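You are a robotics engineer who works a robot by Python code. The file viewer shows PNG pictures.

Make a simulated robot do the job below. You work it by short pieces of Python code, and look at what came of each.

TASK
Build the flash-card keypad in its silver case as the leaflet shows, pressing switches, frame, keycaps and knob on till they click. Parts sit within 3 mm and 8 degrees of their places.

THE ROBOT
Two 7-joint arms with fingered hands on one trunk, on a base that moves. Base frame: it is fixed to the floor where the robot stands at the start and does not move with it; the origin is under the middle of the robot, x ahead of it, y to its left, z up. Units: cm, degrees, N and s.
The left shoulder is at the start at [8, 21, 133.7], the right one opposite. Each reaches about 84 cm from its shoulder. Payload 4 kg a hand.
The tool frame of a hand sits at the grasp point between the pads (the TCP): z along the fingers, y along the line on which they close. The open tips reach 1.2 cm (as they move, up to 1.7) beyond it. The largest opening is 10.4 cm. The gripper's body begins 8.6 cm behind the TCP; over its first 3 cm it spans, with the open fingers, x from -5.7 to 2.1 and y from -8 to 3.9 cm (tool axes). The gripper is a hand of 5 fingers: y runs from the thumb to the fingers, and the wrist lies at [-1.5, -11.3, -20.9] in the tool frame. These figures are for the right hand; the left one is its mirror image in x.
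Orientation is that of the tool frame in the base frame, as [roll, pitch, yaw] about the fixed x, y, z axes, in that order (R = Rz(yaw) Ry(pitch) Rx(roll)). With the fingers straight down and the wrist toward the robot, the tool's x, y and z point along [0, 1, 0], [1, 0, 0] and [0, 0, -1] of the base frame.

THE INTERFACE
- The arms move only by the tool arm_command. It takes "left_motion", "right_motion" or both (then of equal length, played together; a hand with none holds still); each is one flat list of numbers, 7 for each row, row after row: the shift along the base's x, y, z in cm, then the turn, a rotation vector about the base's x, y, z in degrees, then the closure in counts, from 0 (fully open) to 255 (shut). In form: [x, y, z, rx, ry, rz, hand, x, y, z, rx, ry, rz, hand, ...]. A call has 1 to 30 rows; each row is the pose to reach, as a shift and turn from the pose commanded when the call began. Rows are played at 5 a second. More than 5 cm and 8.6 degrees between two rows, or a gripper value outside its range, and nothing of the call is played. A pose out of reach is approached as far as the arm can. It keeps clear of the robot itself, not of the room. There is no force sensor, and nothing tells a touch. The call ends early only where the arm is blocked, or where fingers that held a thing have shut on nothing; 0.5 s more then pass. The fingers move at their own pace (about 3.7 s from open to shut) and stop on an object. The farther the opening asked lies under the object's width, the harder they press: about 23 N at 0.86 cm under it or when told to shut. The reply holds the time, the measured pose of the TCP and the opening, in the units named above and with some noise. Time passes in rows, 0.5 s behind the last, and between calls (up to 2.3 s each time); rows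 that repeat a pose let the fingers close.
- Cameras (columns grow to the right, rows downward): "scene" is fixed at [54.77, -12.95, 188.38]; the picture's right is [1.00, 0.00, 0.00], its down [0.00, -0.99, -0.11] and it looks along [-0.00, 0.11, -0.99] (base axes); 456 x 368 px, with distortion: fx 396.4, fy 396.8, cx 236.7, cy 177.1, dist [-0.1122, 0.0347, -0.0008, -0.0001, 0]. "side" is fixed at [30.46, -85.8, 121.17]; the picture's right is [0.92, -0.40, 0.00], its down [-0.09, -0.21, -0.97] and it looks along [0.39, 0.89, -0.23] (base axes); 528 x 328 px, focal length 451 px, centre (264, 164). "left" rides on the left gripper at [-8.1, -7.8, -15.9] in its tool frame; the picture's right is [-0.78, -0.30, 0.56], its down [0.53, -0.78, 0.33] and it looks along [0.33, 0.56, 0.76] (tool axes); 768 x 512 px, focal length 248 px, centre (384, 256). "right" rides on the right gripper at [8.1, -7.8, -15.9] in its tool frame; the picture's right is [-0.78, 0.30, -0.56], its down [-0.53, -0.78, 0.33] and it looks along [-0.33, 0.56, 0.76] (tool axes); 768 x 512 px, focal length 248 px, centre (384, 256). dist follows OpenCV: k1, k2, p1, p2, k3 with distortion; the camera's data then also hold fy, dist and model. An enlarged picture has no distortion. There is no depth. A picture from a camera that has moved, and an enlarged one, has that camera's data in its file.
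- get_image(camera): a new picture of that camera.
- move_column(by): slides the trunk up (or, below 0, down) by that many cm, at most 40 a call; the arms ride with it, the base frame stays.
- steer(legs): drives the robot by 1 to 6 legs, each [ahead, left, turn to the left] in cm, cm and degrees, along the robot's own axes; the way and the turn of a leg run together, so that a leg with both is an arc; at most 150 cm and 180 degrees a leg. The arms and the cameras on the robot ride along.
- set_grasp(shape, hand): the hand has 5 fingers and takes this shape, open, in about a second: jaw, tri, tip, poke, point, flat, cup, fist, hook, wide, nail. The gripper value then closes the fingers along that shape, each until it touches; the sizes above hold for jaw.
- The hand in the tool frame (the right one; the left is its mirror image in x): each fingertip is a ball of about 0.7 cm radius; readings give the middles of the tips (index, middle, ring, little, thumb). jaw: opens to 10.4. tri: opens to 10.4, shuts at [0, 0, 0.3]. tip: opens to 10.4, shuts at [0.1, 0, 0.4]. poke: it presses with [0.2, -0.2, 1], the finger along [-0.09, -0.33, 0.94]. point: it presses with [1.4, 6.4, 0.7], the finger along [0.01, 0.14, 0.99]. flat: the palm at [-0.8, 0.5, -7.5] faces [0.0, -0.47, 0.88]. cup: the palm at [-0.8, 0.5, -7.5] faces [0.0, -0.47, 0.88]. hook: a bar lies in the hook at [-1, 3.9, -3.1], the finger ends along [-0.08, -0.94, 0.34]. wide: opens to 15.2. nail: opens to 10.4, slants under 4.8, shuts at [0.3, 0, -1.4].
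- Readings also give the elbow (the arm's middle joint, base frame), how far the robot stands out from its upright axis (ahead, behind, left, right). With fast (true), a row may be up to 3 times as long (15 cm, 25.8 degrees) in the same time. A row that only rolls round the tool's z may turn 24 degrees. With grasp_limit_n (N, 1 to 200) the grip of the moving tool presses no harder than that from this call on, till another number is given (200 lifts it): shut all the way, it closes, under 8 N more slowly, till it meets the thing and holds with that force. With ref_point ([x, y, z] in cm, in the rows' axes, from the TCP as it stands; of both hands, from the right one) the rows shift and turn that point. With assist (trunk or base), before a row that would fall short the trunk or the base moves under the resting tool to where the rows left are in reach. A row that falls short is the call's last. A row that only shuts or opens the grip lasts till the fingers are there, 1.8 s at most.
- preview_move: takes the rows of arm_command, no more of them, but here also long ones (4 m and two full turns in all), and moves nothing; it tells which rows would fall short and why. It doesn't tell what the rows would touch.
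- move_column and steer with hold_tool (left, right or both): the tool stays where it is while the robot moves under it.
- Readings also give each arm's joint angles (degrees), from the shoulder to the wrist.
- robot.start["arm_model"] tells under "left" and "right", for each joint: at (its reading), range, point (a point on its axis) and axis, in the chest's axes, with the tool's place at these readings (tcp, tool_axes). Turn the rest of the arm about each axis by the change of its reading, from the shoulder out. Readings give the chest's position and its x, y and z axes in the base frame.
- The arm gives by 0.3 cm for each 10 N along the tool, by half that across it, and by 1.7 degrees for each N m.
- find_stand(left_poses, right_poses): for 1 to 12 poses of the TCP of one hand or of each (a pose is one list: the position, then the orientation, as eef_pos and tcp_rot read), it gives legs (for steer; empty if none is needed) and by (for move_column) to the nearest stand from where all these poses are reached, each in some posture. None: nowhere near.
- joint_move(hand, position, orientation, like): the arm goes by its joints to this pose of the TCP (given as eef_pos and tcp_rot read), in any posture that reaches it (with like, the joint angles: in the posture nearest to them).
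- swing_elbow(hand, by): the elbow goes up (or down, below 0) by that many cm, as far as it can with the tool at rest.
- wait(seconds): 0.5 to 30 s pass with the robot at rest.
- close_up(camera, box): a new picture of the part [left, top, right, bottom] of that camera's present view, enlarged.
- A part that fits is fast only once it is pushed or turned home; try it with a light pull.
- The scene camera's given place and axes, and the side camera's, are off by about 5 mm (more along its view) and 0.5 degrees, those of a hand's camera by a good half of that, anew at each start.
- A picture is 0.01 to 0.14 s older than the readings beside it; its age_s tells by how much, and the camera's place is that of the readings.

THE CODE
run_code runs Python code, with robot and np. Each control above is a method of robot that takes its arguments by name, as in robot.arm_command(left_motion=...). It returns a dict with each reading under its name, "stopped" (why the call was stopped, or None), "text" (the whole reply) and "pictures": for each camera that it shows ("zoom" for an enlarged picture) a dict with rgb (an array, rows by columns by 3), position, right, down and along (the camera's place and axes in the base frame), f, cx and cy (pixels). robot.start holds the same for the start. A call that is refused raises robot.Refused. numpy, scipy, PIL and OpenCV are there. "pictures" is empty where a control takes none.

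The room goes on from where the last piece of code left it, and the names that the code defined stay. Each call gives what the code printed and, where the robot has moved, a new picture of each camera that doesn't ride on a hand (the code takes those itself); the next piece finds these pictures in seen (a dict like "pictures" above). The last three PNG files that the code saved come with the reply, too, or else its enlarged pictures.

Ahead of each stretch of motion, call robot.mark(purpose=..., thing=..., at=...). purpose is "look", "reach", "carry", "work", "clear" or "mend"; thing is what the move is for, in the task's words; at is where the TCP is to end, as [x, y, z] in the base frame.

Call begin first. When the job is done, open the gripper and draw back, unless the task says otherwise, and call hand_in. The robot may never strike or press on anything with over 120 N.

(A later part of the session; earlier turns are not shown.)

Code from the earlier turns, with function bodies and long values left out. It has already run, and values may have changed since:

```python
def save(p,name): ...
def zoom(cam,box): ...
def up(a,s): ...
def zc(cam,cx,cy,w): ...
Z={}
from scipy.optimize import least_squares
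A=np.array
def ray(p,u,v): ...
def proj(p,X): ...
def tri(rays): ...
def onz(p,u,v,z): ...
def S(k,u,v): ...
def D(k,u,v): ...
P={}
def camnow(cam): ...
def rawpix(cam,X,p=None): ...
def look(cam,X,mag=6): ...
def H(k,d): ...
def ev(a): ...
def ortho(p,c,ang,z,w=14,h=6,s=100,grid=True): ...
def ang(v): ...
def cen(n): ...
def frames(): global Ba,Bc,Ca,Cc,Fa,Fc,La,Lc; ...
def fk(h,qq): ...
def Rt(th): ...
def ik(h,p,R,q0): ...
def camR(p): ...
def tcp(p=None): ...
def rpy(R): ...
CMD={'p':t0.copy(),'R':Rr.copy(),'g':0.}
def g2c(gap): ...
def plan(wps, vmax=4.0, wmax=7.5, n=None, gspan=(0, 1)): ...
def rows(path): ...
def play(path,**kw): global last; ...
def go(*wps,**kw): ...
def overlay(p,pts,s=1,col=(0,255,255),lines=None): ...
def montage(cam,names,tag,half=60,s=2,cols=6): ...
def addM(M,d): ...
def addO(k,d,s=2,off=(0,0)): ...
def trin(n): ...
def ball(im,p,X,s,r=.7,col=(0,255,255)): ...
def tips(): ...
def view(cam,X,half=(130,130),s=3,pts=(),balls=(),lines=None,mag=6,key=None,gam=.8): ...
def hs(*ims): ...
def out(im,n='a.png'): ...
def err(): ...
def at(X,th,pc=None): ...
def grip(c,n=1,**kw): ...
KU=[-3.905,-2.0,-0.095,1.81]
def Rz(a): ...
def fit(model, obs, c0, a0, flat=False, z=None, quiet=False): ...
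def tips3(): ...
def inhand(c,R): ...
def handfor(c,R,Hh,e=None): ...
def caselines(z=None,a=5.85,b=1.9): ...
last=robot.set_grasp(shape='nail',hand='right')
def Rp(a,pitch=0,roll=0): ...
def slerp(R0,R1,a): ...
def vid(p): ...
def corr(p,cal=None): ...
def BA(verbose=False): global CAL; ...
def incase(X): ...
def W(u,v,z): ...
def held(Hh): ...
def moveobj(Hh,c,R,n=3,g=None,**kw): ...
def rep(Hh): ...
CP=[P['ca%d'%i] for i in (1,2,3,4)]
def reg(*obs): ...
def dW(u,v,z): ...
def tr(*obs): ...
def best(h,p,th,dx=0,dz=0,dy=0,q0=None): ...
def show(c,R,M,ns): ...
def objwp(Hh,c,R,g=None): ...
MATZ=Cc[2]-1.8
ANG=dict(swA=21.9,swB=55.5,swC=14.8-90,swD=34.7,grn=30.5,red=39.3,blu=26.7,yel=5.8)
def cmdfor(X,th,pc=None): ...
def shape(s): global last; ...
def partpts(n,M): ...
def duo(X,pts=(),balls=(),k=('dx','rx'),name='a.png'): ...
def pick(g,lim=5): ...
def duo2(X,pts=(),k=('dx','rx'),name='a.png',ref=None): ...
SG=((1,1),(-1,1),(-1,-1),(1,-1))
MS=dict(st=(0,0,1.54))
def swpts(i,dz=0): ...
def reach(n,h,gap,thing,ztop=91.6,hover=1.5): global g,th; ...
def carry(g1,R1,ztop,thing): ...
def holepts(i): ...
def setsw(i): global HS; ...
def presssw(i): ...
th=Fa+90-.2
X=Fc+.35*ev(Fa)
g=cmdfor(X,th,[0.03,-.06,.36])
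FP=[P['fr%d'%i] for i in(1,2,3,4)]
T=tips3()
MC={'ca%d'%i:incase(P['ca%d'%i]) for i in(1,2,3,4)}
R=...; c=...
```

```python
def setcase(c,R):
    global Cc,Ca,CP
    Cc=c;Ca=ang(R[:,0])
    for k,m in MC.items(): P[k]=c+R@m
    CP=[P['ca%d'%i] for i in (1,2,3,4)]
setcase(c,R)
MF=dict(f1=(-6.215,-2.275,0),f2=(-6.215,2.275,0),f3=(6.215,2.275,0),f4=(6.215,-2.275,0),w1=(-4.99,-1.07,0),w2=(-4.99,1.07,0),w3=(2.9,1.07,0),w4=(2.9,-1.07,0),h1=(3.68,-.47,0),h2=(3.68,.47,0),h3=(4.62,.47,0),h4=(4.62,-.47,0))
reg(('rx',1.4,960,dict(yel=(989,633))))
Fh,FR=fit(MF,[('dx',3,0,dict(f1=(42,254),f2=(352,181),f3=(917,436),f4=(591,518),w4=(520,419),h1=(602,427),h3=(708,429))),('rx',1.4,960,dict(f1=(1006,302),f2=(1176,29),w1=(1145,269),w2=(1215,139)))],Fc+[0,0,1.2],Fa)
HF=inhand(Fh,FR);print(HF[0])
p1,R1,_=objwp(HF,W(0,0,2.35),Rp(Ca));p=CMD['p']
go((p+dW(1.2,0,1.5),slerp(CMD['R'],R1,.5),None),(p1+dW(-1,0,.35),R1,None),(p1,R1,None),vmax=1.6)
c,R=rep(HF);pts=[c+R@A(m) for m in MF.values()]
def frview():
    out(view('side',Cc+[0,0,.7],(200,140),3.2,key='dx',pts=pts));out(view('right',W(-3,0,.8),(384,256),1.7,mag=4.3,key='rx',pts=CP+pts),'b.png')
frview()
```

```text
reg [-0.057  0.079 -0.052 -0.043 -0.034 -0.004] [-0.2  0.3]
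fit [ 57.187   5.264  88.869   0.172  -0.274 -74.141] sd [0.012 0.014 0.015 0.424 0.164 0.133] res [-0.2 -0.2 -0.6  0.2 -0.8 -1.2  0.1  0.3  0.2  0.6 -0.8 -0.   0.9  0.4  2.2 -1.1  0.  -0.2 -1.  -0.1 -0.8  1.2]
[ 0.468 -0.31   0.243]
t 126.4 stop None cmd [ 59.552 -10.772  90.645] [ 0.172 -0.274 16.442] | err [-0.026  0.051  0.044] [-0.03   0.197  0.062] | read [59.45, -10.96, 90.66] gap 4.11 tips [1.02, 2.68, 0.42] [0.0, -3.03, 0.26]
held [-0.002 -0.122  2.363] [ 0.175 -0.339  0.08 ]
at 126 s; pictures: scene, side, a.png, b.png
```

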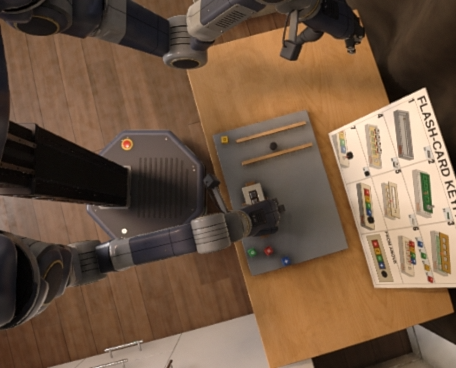

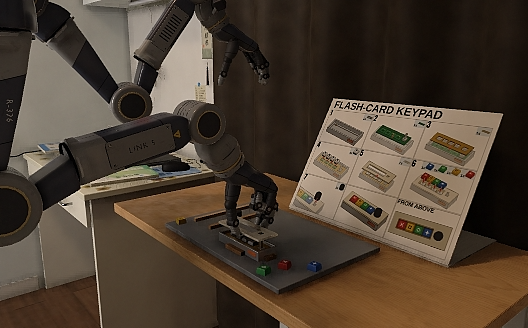

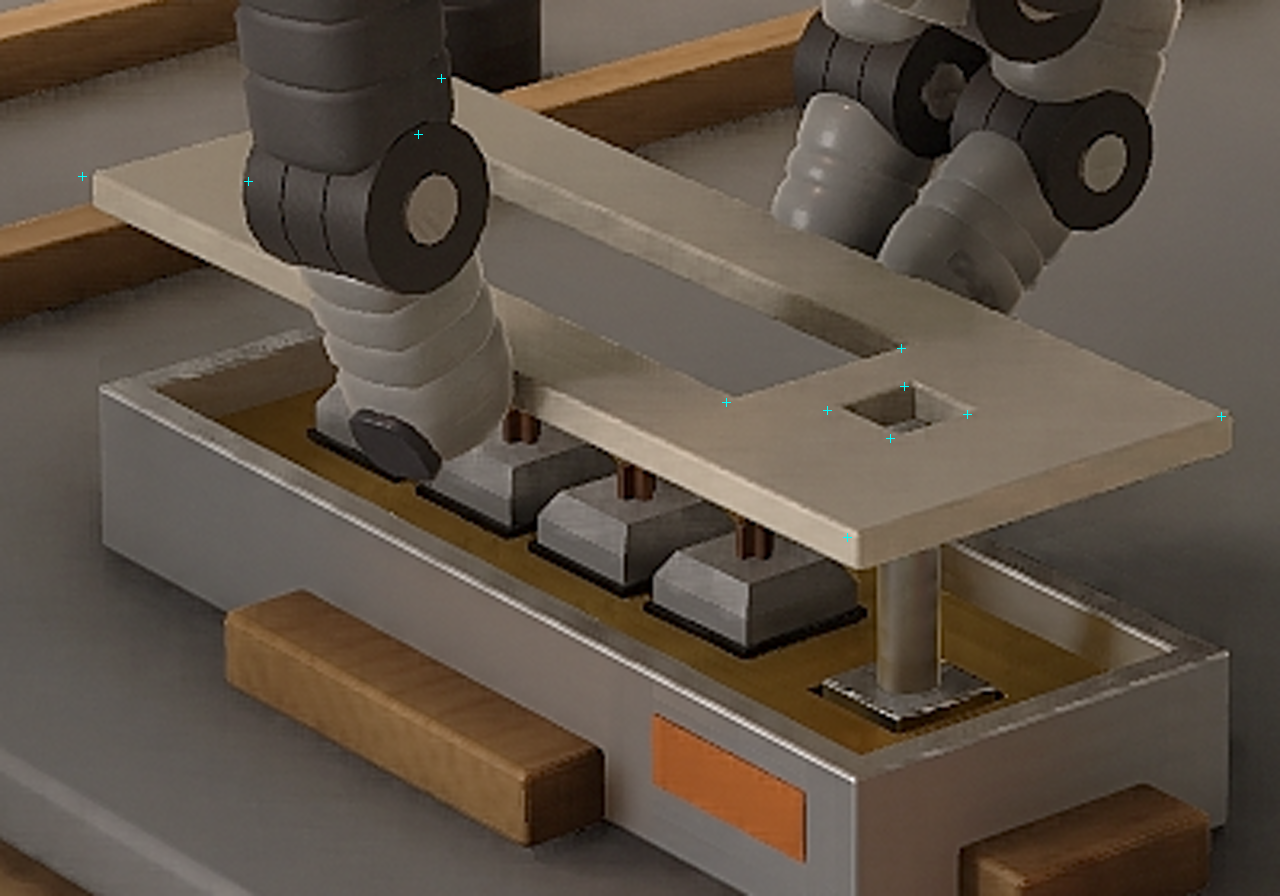

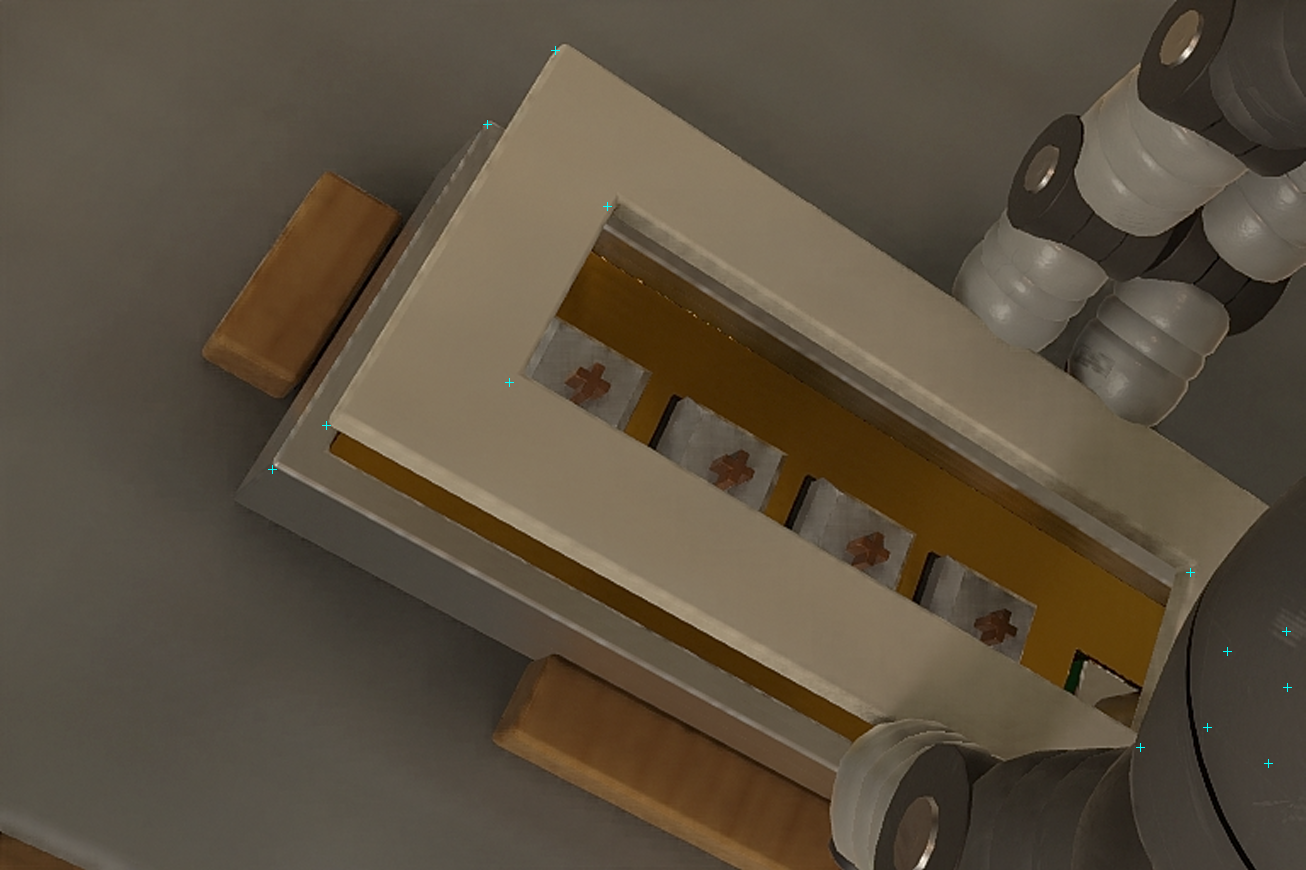

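```python
reg(('rx',1.7,0,dict(ca1=(274,467),ca2=(490,120))))
Fh,FR=fit(MF,[('dx',3.2,0,dict(f1=(92,173),f3=(1232,411),f4=(861,530),w4=(738,398),h1=(839,406),h3=(978,410))),('rx',1.7,0,dict(f1=(330,420),f2=(564,42),w1=(517,375),w2=(617,196),w3=(1198,564)))],W(0,0,2.3),Ca)
show(Fh,FR,MF,[]);HF=inhand(Fh,FR)
assert np.abs(incase(Fh)[:2]).max()<.15
play([objwp(HF,W(0,0,z),Rp(Ca)) for z in(2.15,1.7,1.2,.85,.72)])
c,R=rep(HF);pts=[];frview()
```

```text
reg [-0.019  0.025  0.012 -0.018 -0.01  -0.004] [ 0.1 -0.3 -0.2  0.5]
fit [ 59.187 -10.356  90.478   0.431  -0.366 -73.293] sd [0.012 0.011 0.017 0.419 0.191 0.134] res [-0.9  0.4 -0.1 -0.5 -0.4  1.  -0.3 -0.1 -0.4 -0.2 -0.2 -0.4  2.3 -0.8 -0.6  0.2  0.4 -0.3 -1.   0.8 -0.1 -0.6]
centre [ 0.02  -0.033  2.393] [ 0.431 -0.366  0.353]
t 127.7 stop None cmd [ 59.577 -10.747  88.968] [ 0.605 -0.639 16.085] | err [0.054 0.104 0.089] [ 0.078 -0.09  -0.085] | read [59.51, -10.73, 88.86] gap 4.11 tips [1.02, 2.68, 0.42] [0.0, -3.03, 0.26]
held [-0.029  0.093  0.767] [-0.108  0.287 -0.148]
at 128 s; pictures: scene, side, a.png, b.png
```

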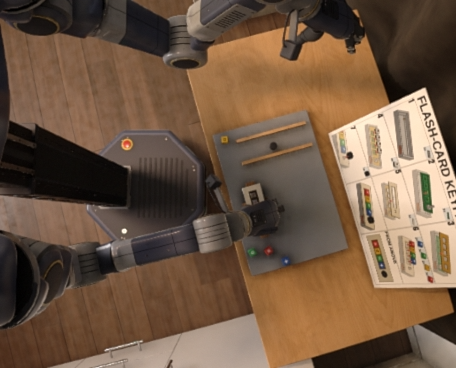

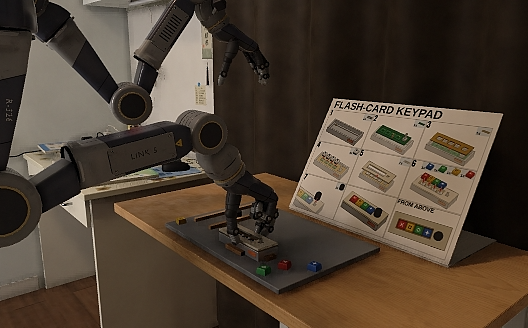

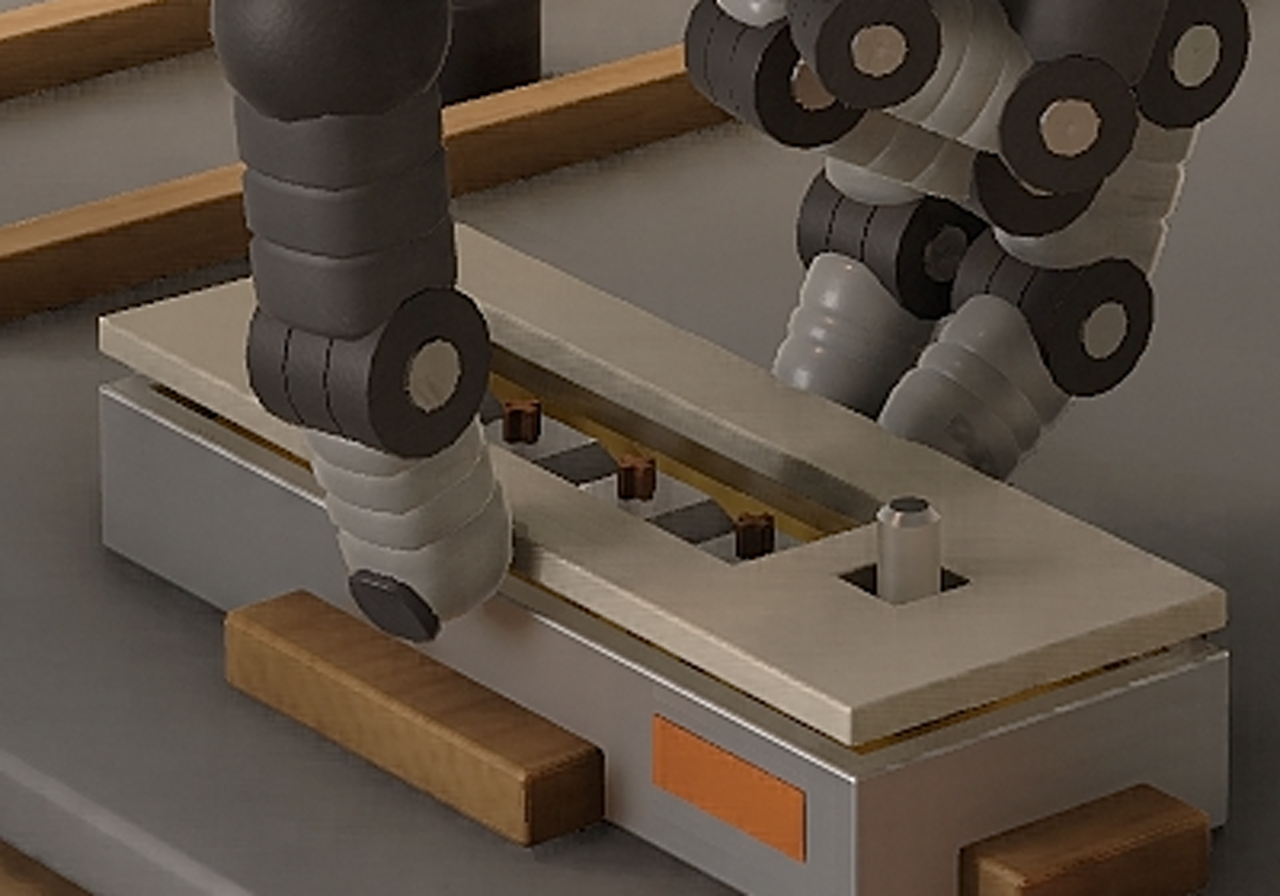

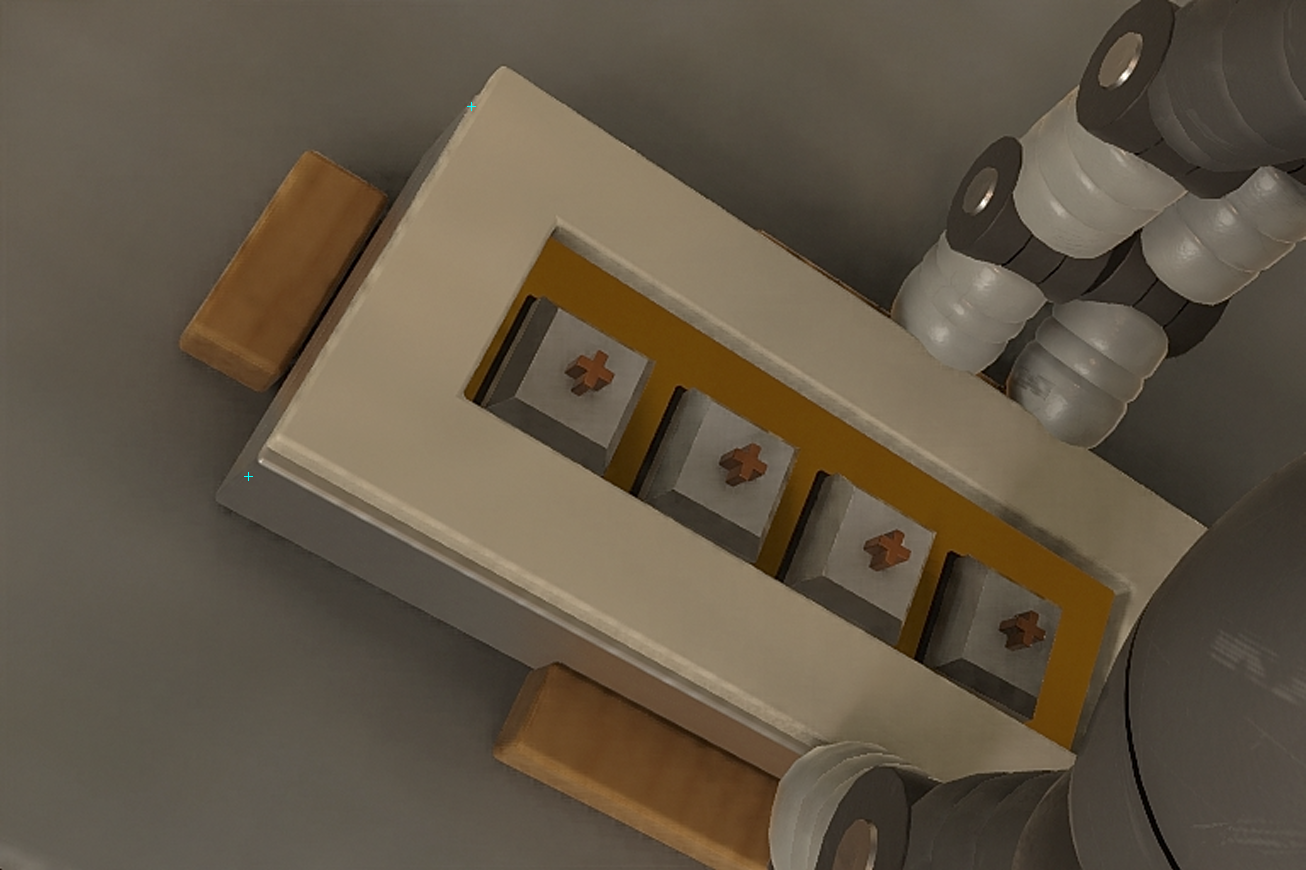

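```python
reg(('rx',1.7,0,dict(ca1=(257,463))))
Fh,FR=fit(MF,[('dx',3.2,0,dict(f1=(97,316),f3=(1227,590),f4=(850,709),w4=(734,564),h1=(835,577),h3=(972,580))),('rx',1.7,0,dict(f1=(270,441),f2=(504,64),w1=(457,396),w2=(558,217),w3=(1138,586)))],W(0,0,.7),Ca)
show(Fh,FR,MF,['f1','f3']);HF=inhand(Fh,FR)
assert np.abs(incase(Fh)[:2]).max()<.15
w=[objwp(HF,W(0,0,z),Rp(Ca)) for z in(.68,.55,.42,.36)];p,R,_=w[-1]
play(w+[(p,R,255.),(p,R,g2c(5.1))]);frview()
```

```text
reg [-0.051  0.093 -0.032 -0.044 -0.029 -0.013] [-0.2  0.3]
fit [ 59.204 -10.305  88.8     0.257   0.484 -74.016] sd [0.012 0.011 0.017 0.424 0.195 0.134] res [ 0.1 -0.2 -0.5 -1.4  0.4  0.8 -0.   0.3 -0.4 -0.7  0.1  0.2  2.  -0.8 -0.1  0.   0.1 -0.1 -1.3  1.2 -1.2  0.3]
centre [-0.023 -0.002  0.715] [ 0.257  0.484 -0.371]
f1 [-6.253 -2.236  0.757]
f3 [6.206 2.233 0.673]
t 130.0 stop None cmd [ 59.588 -10.763  88.615] [ 0.863 -0.155 16.455] | err [-0.075  0.086  0.079] [ 0.017 -0.117  0.046] | read [59.46, -10.8, 88.62] gap 5.11 tips [0.86, 3.24, 0.32] [0.15, -3.42, 0.32]
at 130 s; pictures: scene, side, a.png, b.png
```

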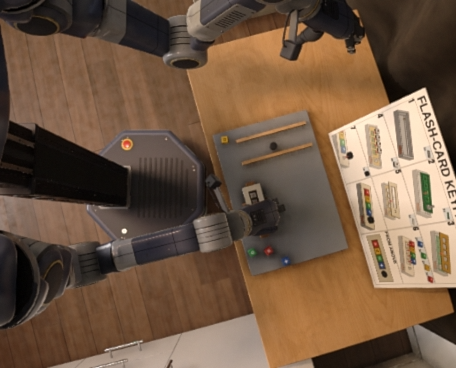

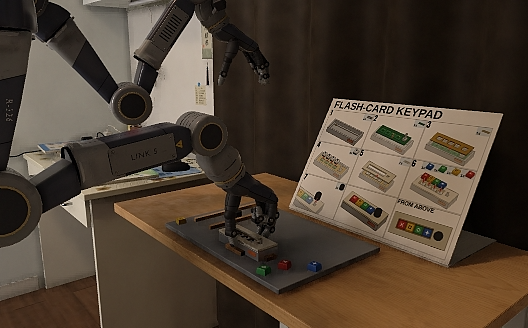

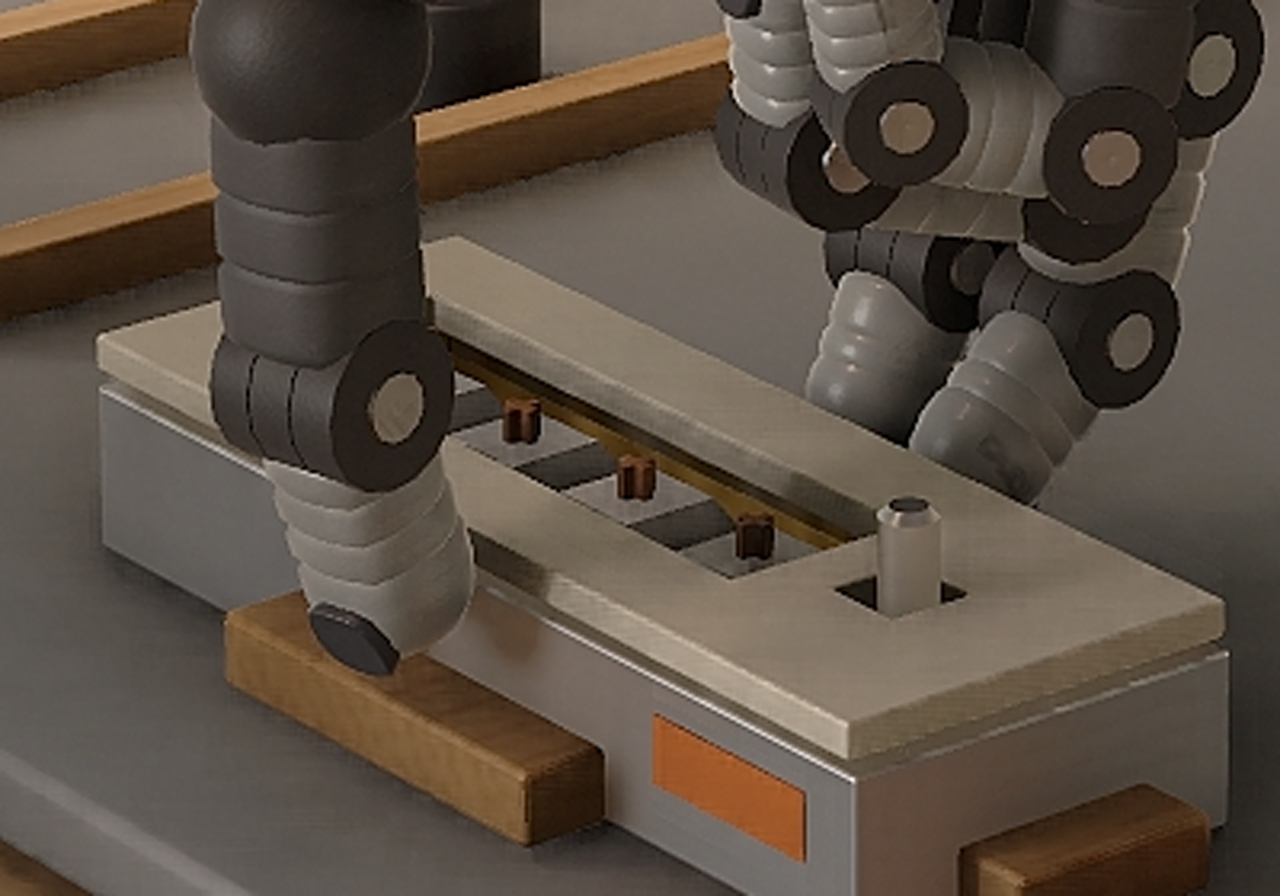

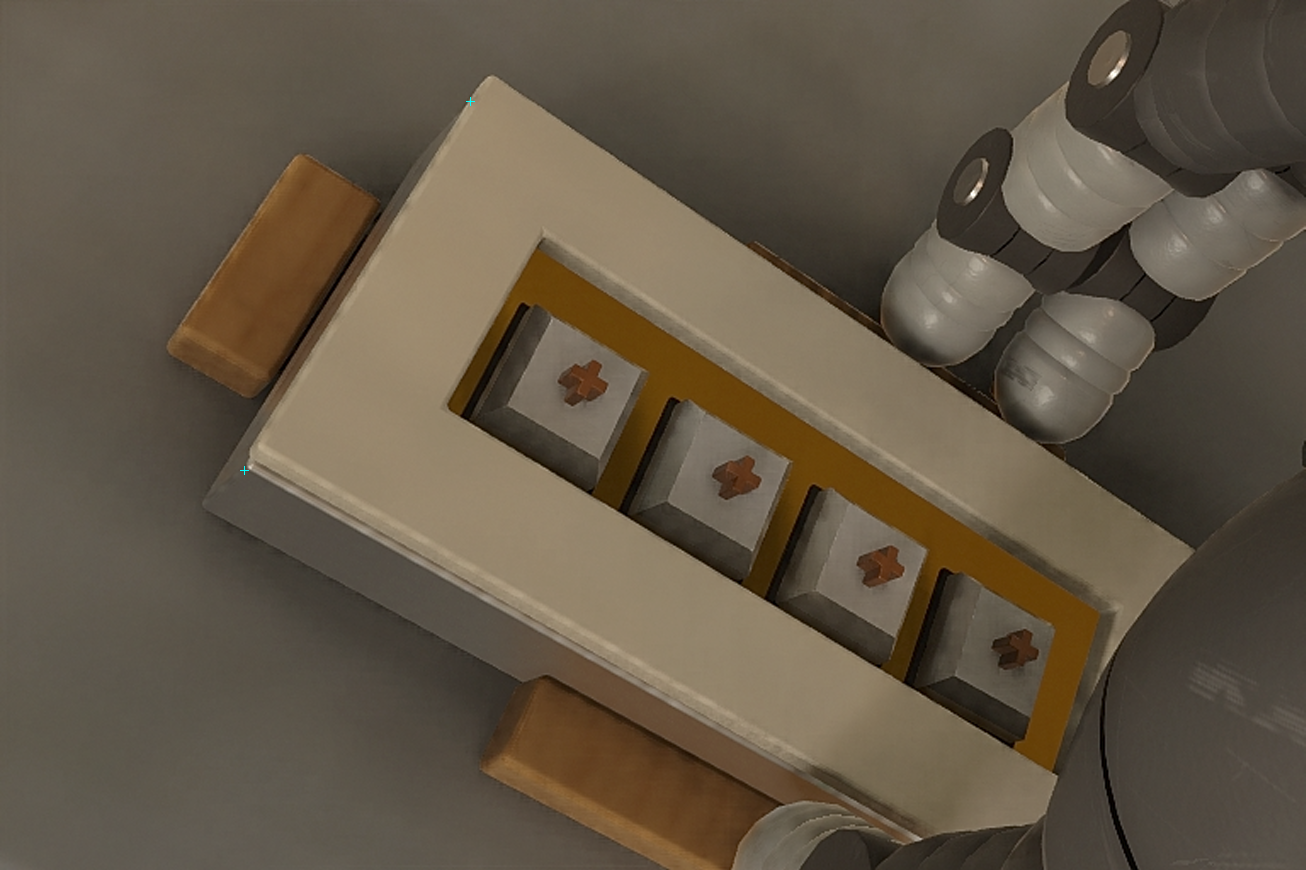

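```python
TH=Ca+90-.1;gp=cmdfor(W(0,0,0),TH,[0,-.05,0]);gp[2]=90.15;R=Rt(TH);c=g2c(1.75);p=CMD['p']
robot.mark(purpose='work',thing='frame',at=[gp[0],gp[1],88.75])
play([(p+[0,0,.8],R,CMD['g']),(gp,R,g2c(4.8)),(gp,R,c)]+[(gp-[0,0,d],R,c) for d in(.35,.65,.9,1.15,1.4,1.4)],grasp_limit_n=25)
print(last['right_fingertips'])
out(view('side',Cc+[0,0,.7],(200,140),3.2,key='dx'))
```

```text
t 133.3 stop None cmd [ 59.23  -10.363  88.75 ] [ 0.     0.    16.255] | err [-0.133  0.012  0.94 ] [ 0.169 -0.193  0.022] | read [59.13, -10.5, 89.43] gap 2.03 tips [0.94, 1.41, 0.3] [0.09, -1.64, 0.18]
[[0.94, 1.41, 0.3], [-0.9, 1.41, 0.29], [-2.51, -0.69, -5.69], [-3.66, -0.75, -6.41], [0.09, -1.64, 0.18]]
at 133 s; pictures: scene, side, a.png
```

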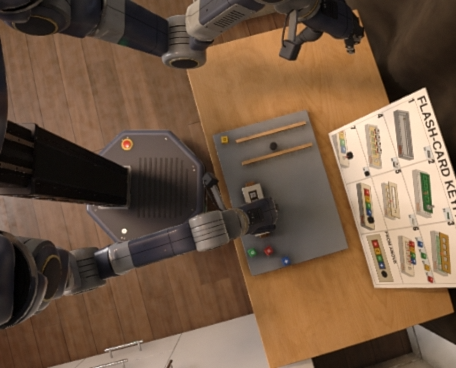

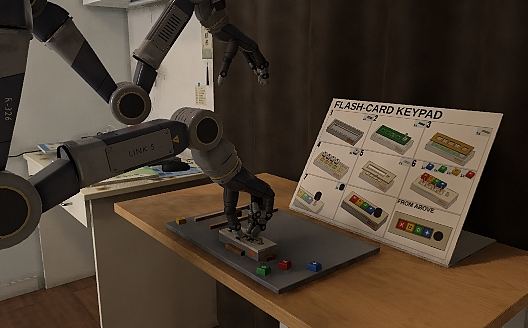

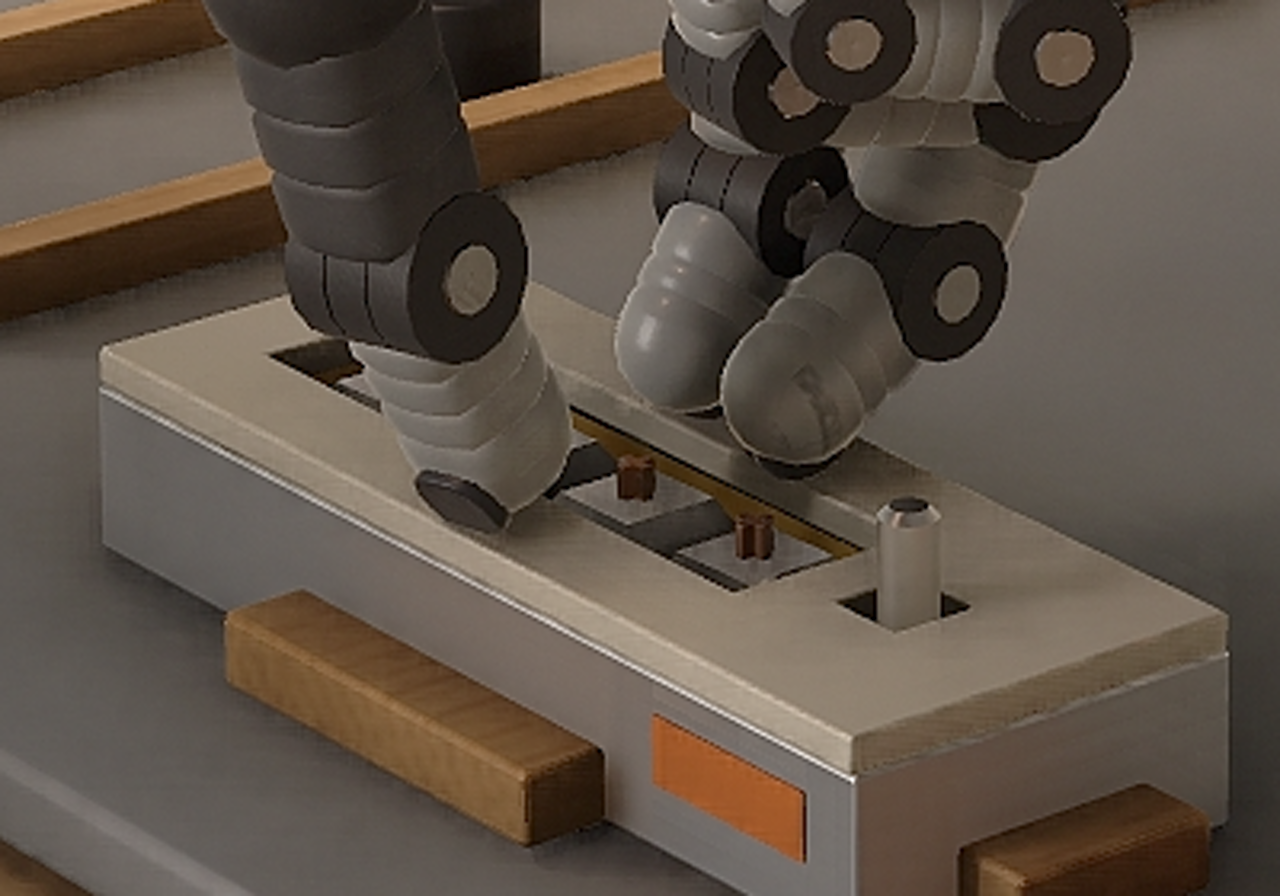

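```python
robot.mark(purpose='clear',thing='frame',at=list(CMD['p']+[0,0,2.6]))
go((CMD['p']+[0,0,2.6],None,None),n=3)
q=corr(Z['d7']);ob=dict(t=[(1311,647),(997,538),(758,681),(1081,792)],s=[(1369,681),None,(702,727),(1087,854)],b=[(1394,905),None,(672,960),(1088,1106)])
o0=A([1035,659])/8+[208,121]-proj(q,P['grn']);MK=dict(st=(0,0,1.09))
for k,L in ob.items():
    f=lambda x:np.concatenate([proj(q,P['grn']+Rz(ANG['grn']-90)@A([x[0]*a,x[0]*b,x[1]-1.09]))+o0-(A(uv)/8+[208,121]) for (a,b),uv in zip(SG,L) if uv])
    s=least_squares(f,[.6,1.]);print(k,s.x,np.round(s.fun,1))
    for i,(a,b) in enumerate(SG): MK[k+str(i)]=(s.x[0]*a,s.x[0]*b,s.x[1])
n='blu';th=ANG[n]-.2;g=cmdfor([P[n][0],P[n][1],MATZ+.88],th)
robot.mark(purpose='reach',thing='blue keycap',at=list(g));shape('tip')
go((g+[-.6,1,3.2],th,g2c(2.6)),(g+[0,0,1.4],th,g2c(2.5)),vmax=1.2)
out(view('side',Cc,(200,110),3.4,key='dh',pts=[swpts(i,.05)[0] for i in(0,1,2,3)]+CP),'b.png')
duo(P[n],partpts(n,MK),tips())
Z['s11']=look('scene',Cc);out(ortho(Z['s11'],Cc,Ca,Cc[2]+.5),'c.png')
```

```text
t 134.3 stop stopped in row 3 (right hand): the held thing left the tool; the commanded pose is now the measured one cmd [ 59.23  -10.363  91.35 ] [ 0.     0.    16.255] | err [-0.064  0.011  0.022] [0.081 0.022 0.314] | read [59.07, -10.56, 91.34] gap 1.62 tips [0.91, 1.6, 0.48] [-0.02, -1.69, 0.32]
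t: 134.3
left_eef_pos: [70.47, 20.47, 116.0]
left_tcp_rot: [-179.9, 0.0, 90.1]
left_finger_gap: 10.36
left_shape: jaw
left_fingertips: [[-0.58, 5.77, 0.27], [1.0, 5.85, 0.43], [2.77, 6.04, 0.05], [4.26, 5.68, -1.87], [-0.04, -5.9, 0.19]]
left_joint angles: [4.9, 46.2, -4.9, 98.4, 3.9, -107.4, 2.1]
left_elbow: [43.36, 22.96, 111.33]
right_eef_pos: [59.07, -10.56, 91.34]
right_tcp_rot: [-179.8, -0.1, 106.4]
right_finger_gap: 1.62
right_shape: tri
right_fingertips: [[0.91, 1.6, 0.48], [-0.91, 1.54, 0.44], [-2.58, -0.69, -5.62], [-3.6, -0.77, -6.14], [-0.02, -1.69, 0.32]]
right_joint angles: [-84.1, -3.1, 69.0, 103.8, 3.4, -65.8, -0.5]
right_elbow: [20.82, -23.02, 103.71]
right joints allow a turn about the tool's z of: [200.0, -100.0]
trunk travel left (down, up): [-71.1, 12.9]
robot x, y, heading: [15.21, -0.05, -0.0]
stands out: [63.2, 27.0, 28.0, 28.7]
chest position: [15.26, 0.02, 133.66]
chest axes: [[1.0, 0.002, -0.0018], [-0.002, 1.0, -0.0003], [0.0018, 0.0003, 1.0]]
stopped in row 3 (right hand): the held thing left the tool; the commanded pose is now the measured one
t [0.695 1.072] [ 0.1 -0.3 -0.5  0.3 -0.1  0.2 -0.4 -0.2]
s [0.835 0.923] [-0.2 -0.1 -0.1 -0.1 -0.   0.2]
b [0.909 0.043] [ 0.2  0.4  0.  -0.1  0.4 -0.3]
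[[0.02, 5.58, 0.3], [-0.81, -0.4, -4.69], [-2.58, -0.69, -5.62], [-3.6, -0.77, -6.14], [-0.08, -5.72, 0.24]] 10.12
t 138.9 stop None cmd [ 66.604 -23.299  88.955] [ 0.   0.  26.5] | err [-0.005 -0.14  -0.134] [-0.105 -0.021  0.009] | read [66.55, -23.45, 88.67] gap 2.36 tips [-0.06, 1.83, 0.34] [0.0, -1.99, 0.38]
at 139 s; pictures: scene, side, b.png, a.png, c.png
```

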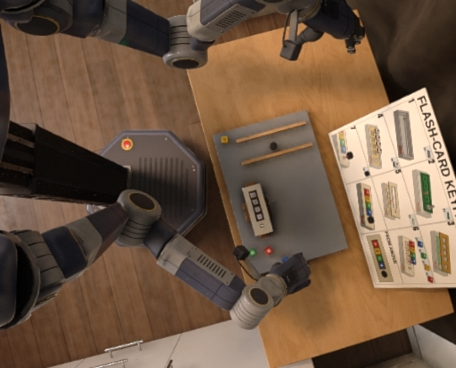

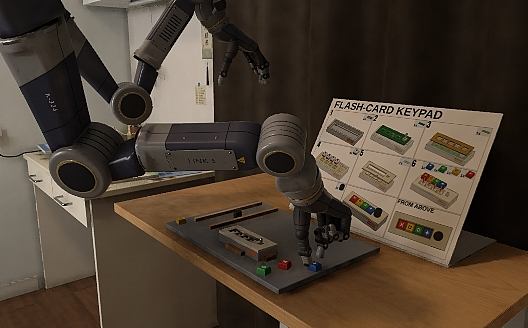

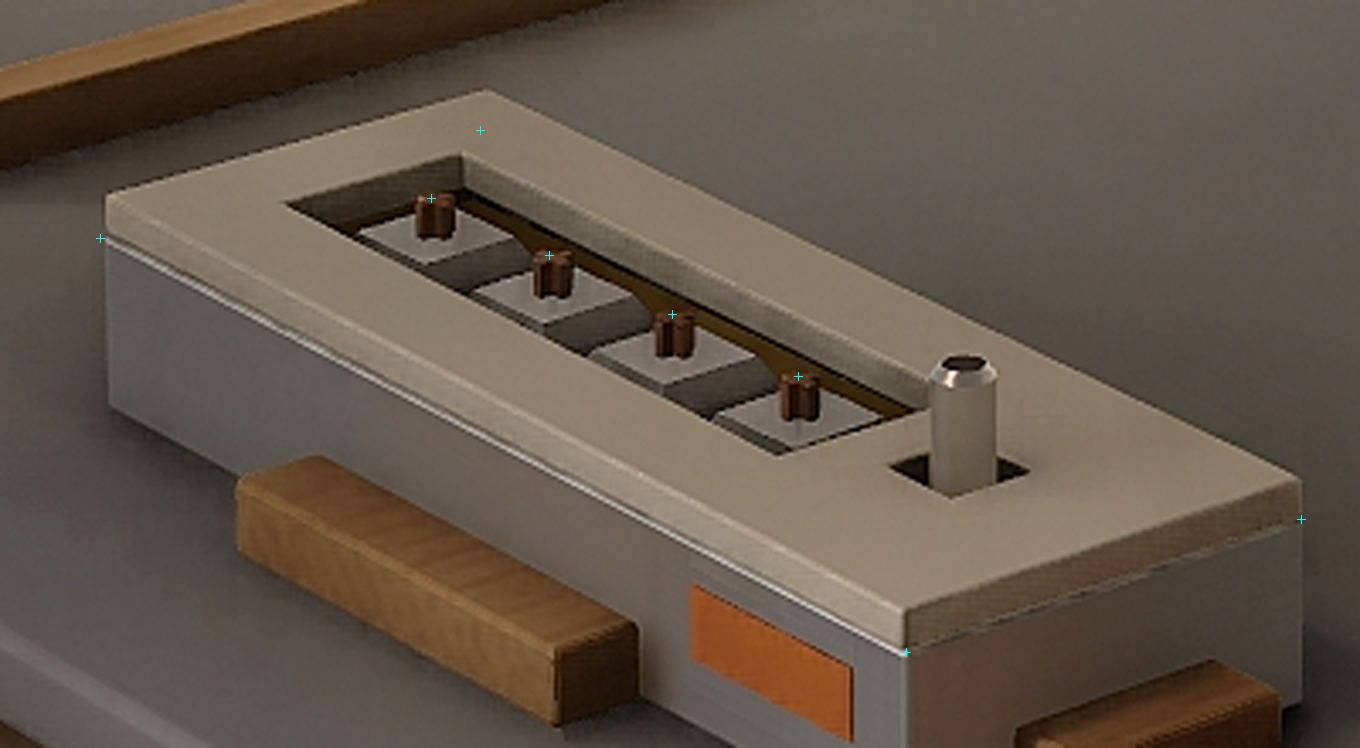

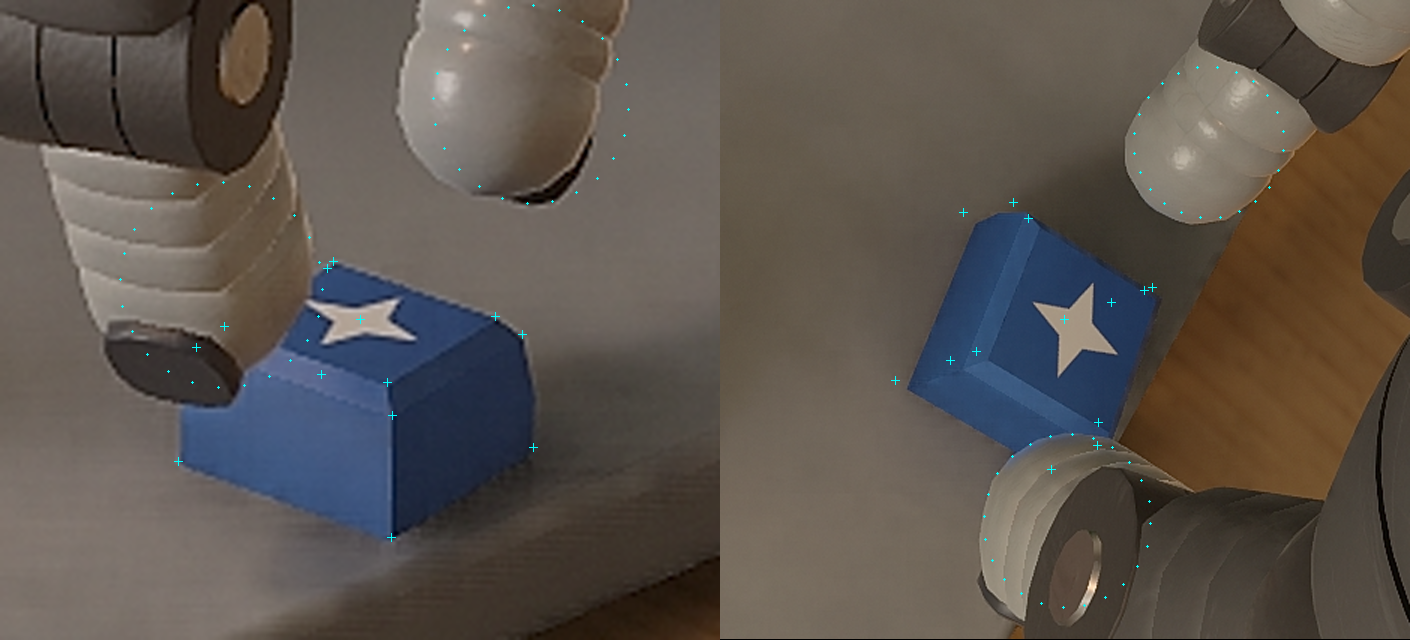

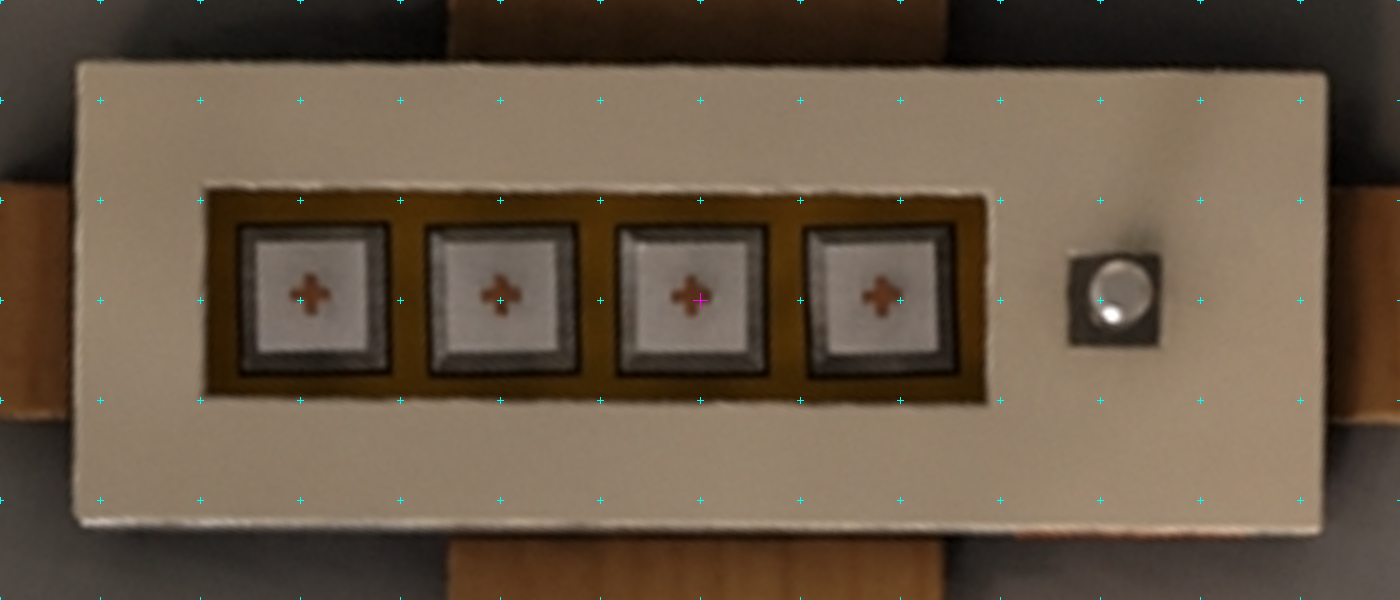

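```python
def oray(u,v,z=.5): 
    o=corr(Z['s11'])['position'];d=W((u-700)/100,(300-v)/100,z)-o;return o,d/np.linalg.norm(d)
def o2pix(u,v,z=.5): return tuple(proj(corr(Z['s11']),W((u-700)/100,(300-v)/100,z)))
STEM=[]
for i,(a,b) in enumerate(zip([(310.5,294.5),(500.5,295),(691,296),(881,296.5)],[(435,198),(553,256),(675,315),(800,377)])):
    X,e=tri([oray(*a),ray(corr(Z['dh']),b[0]/3.4,b[1]/3.4)]);STEM.append(X);P['stem%d'%i]=X;print(incase(X),e[0])
P['shaftC'],e=tri([oray(1121,291),ray(corr(Z['dh']),964/3.4,361/3.4)]);print(incase(P['shaftC']))
Fh,FR=fit(MF,[('dh',3.4,0,dict(f1=(103,194),f2=(488,88),f3=(1304,479),f4=(904,610),w1=(281,203),w2=(464,151),w4=(779,458))),('s11',1,0,dict(f1=o2pix(77,524),f2=o2pix(80,62),f3=o2pix(1326,73),f4=o2pix(1322,532)))],W(0,0,.4),Ca)
show(Fh,FR,MF,['f1','f2','f3','f4'])
for k,m in MF.items(): P[k]=Fh+FR@A(m)
KA=Ca-.3;TH=KA+90-.2
g2=g+CMD['R']@A([-.04,.15,0]);pick(g2)
assert 1.<last['right_finger_gap']<1.8
E0=A([-.1,-.03,-.02]);HKW=A([.06,-.06,1.3])
duo(P[n],partpts(n,MK),name='b.png')
def overstem(i,z=.75): return A([STEM[i][0],STEM[i][1],Cc[2]+z])
carry(cmdfor(overstem(3),TH,HKW),Rt(TH),91.8,'blue keycap')
def duo3(i,z=1.1,extra=()):
    X=overstem(i,z);pts=[P[k] for k in('stem0','stem1','stem2','stem3','w1','w2','w4','f1','f2')]+list(extra)
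    out(hs(view('side',X,(90,80),4,pts=pts,key='dx'),view('right',X+dW(-1.2,0,0),(330,213),1.5,pts=pts,key='rx')))
duo3(3)
```

```text
[-3.896  0.048  0.543] [-0.005  0.002 -0.   ]
[-1.996  0.045  0.537] [-0.004  0.001 -0.   ]
[-0.091  0.036  0.544] [-0.002  0.001 -0.   ]
[1.806 0.028 0.538] [-0.005  0.002 -0.   ]
[4.176 0.033 1.452]
fit [ 59.24  -10.333  88.505  -0.015   0.138 -74.115] sd [0.012 0.02  0.016 0.398 0.138 0.116] res [ 0.9  0.1 -0.2  0.1 -0.5 -0.1  0.2  0.3 -0.  -0.3 -0.8  0.1  0.5 -0.4  1.   0.1 -0.6  0.7 -0.8 -0.2  0.3 -0.5]
centre [0.014 0.025 0.42 ] [-0.015  0.138 -0.47 ]
f1 [-6.22  -2.199  0.435]
f2 [-6.182  2.351  0.434]
f3 [6.247 2.249 0.404]
f4 [ 6.21  -2.301  0.405]
t 141.2 stop None cmd [ 66.756 -23.268  87.555] [ 0.   0.  26.5] | err [-0.079  0.025 -0.031] [-0.193 -0.16   0.064] | read [66.67, -23.46, 87.46] gap 1.06 tips [-0.02, 1.36, 0.45] [0.01, -1.44, 0.21]
t 144.6 stop None cmd [ 59.922 -12.064  90.155] [ 0.     0.    15.855] | err [ 0.036  0.076 -0.068] [ 0.023 -0.068  0.338] | read [59.91, -12.09, 89.97] gap 1.08 tips [-0.02, 1.36, 0.45] [0.01, -1.44, 0.21]
at 145 s; pictures: scene, side, b.png, a.png
```

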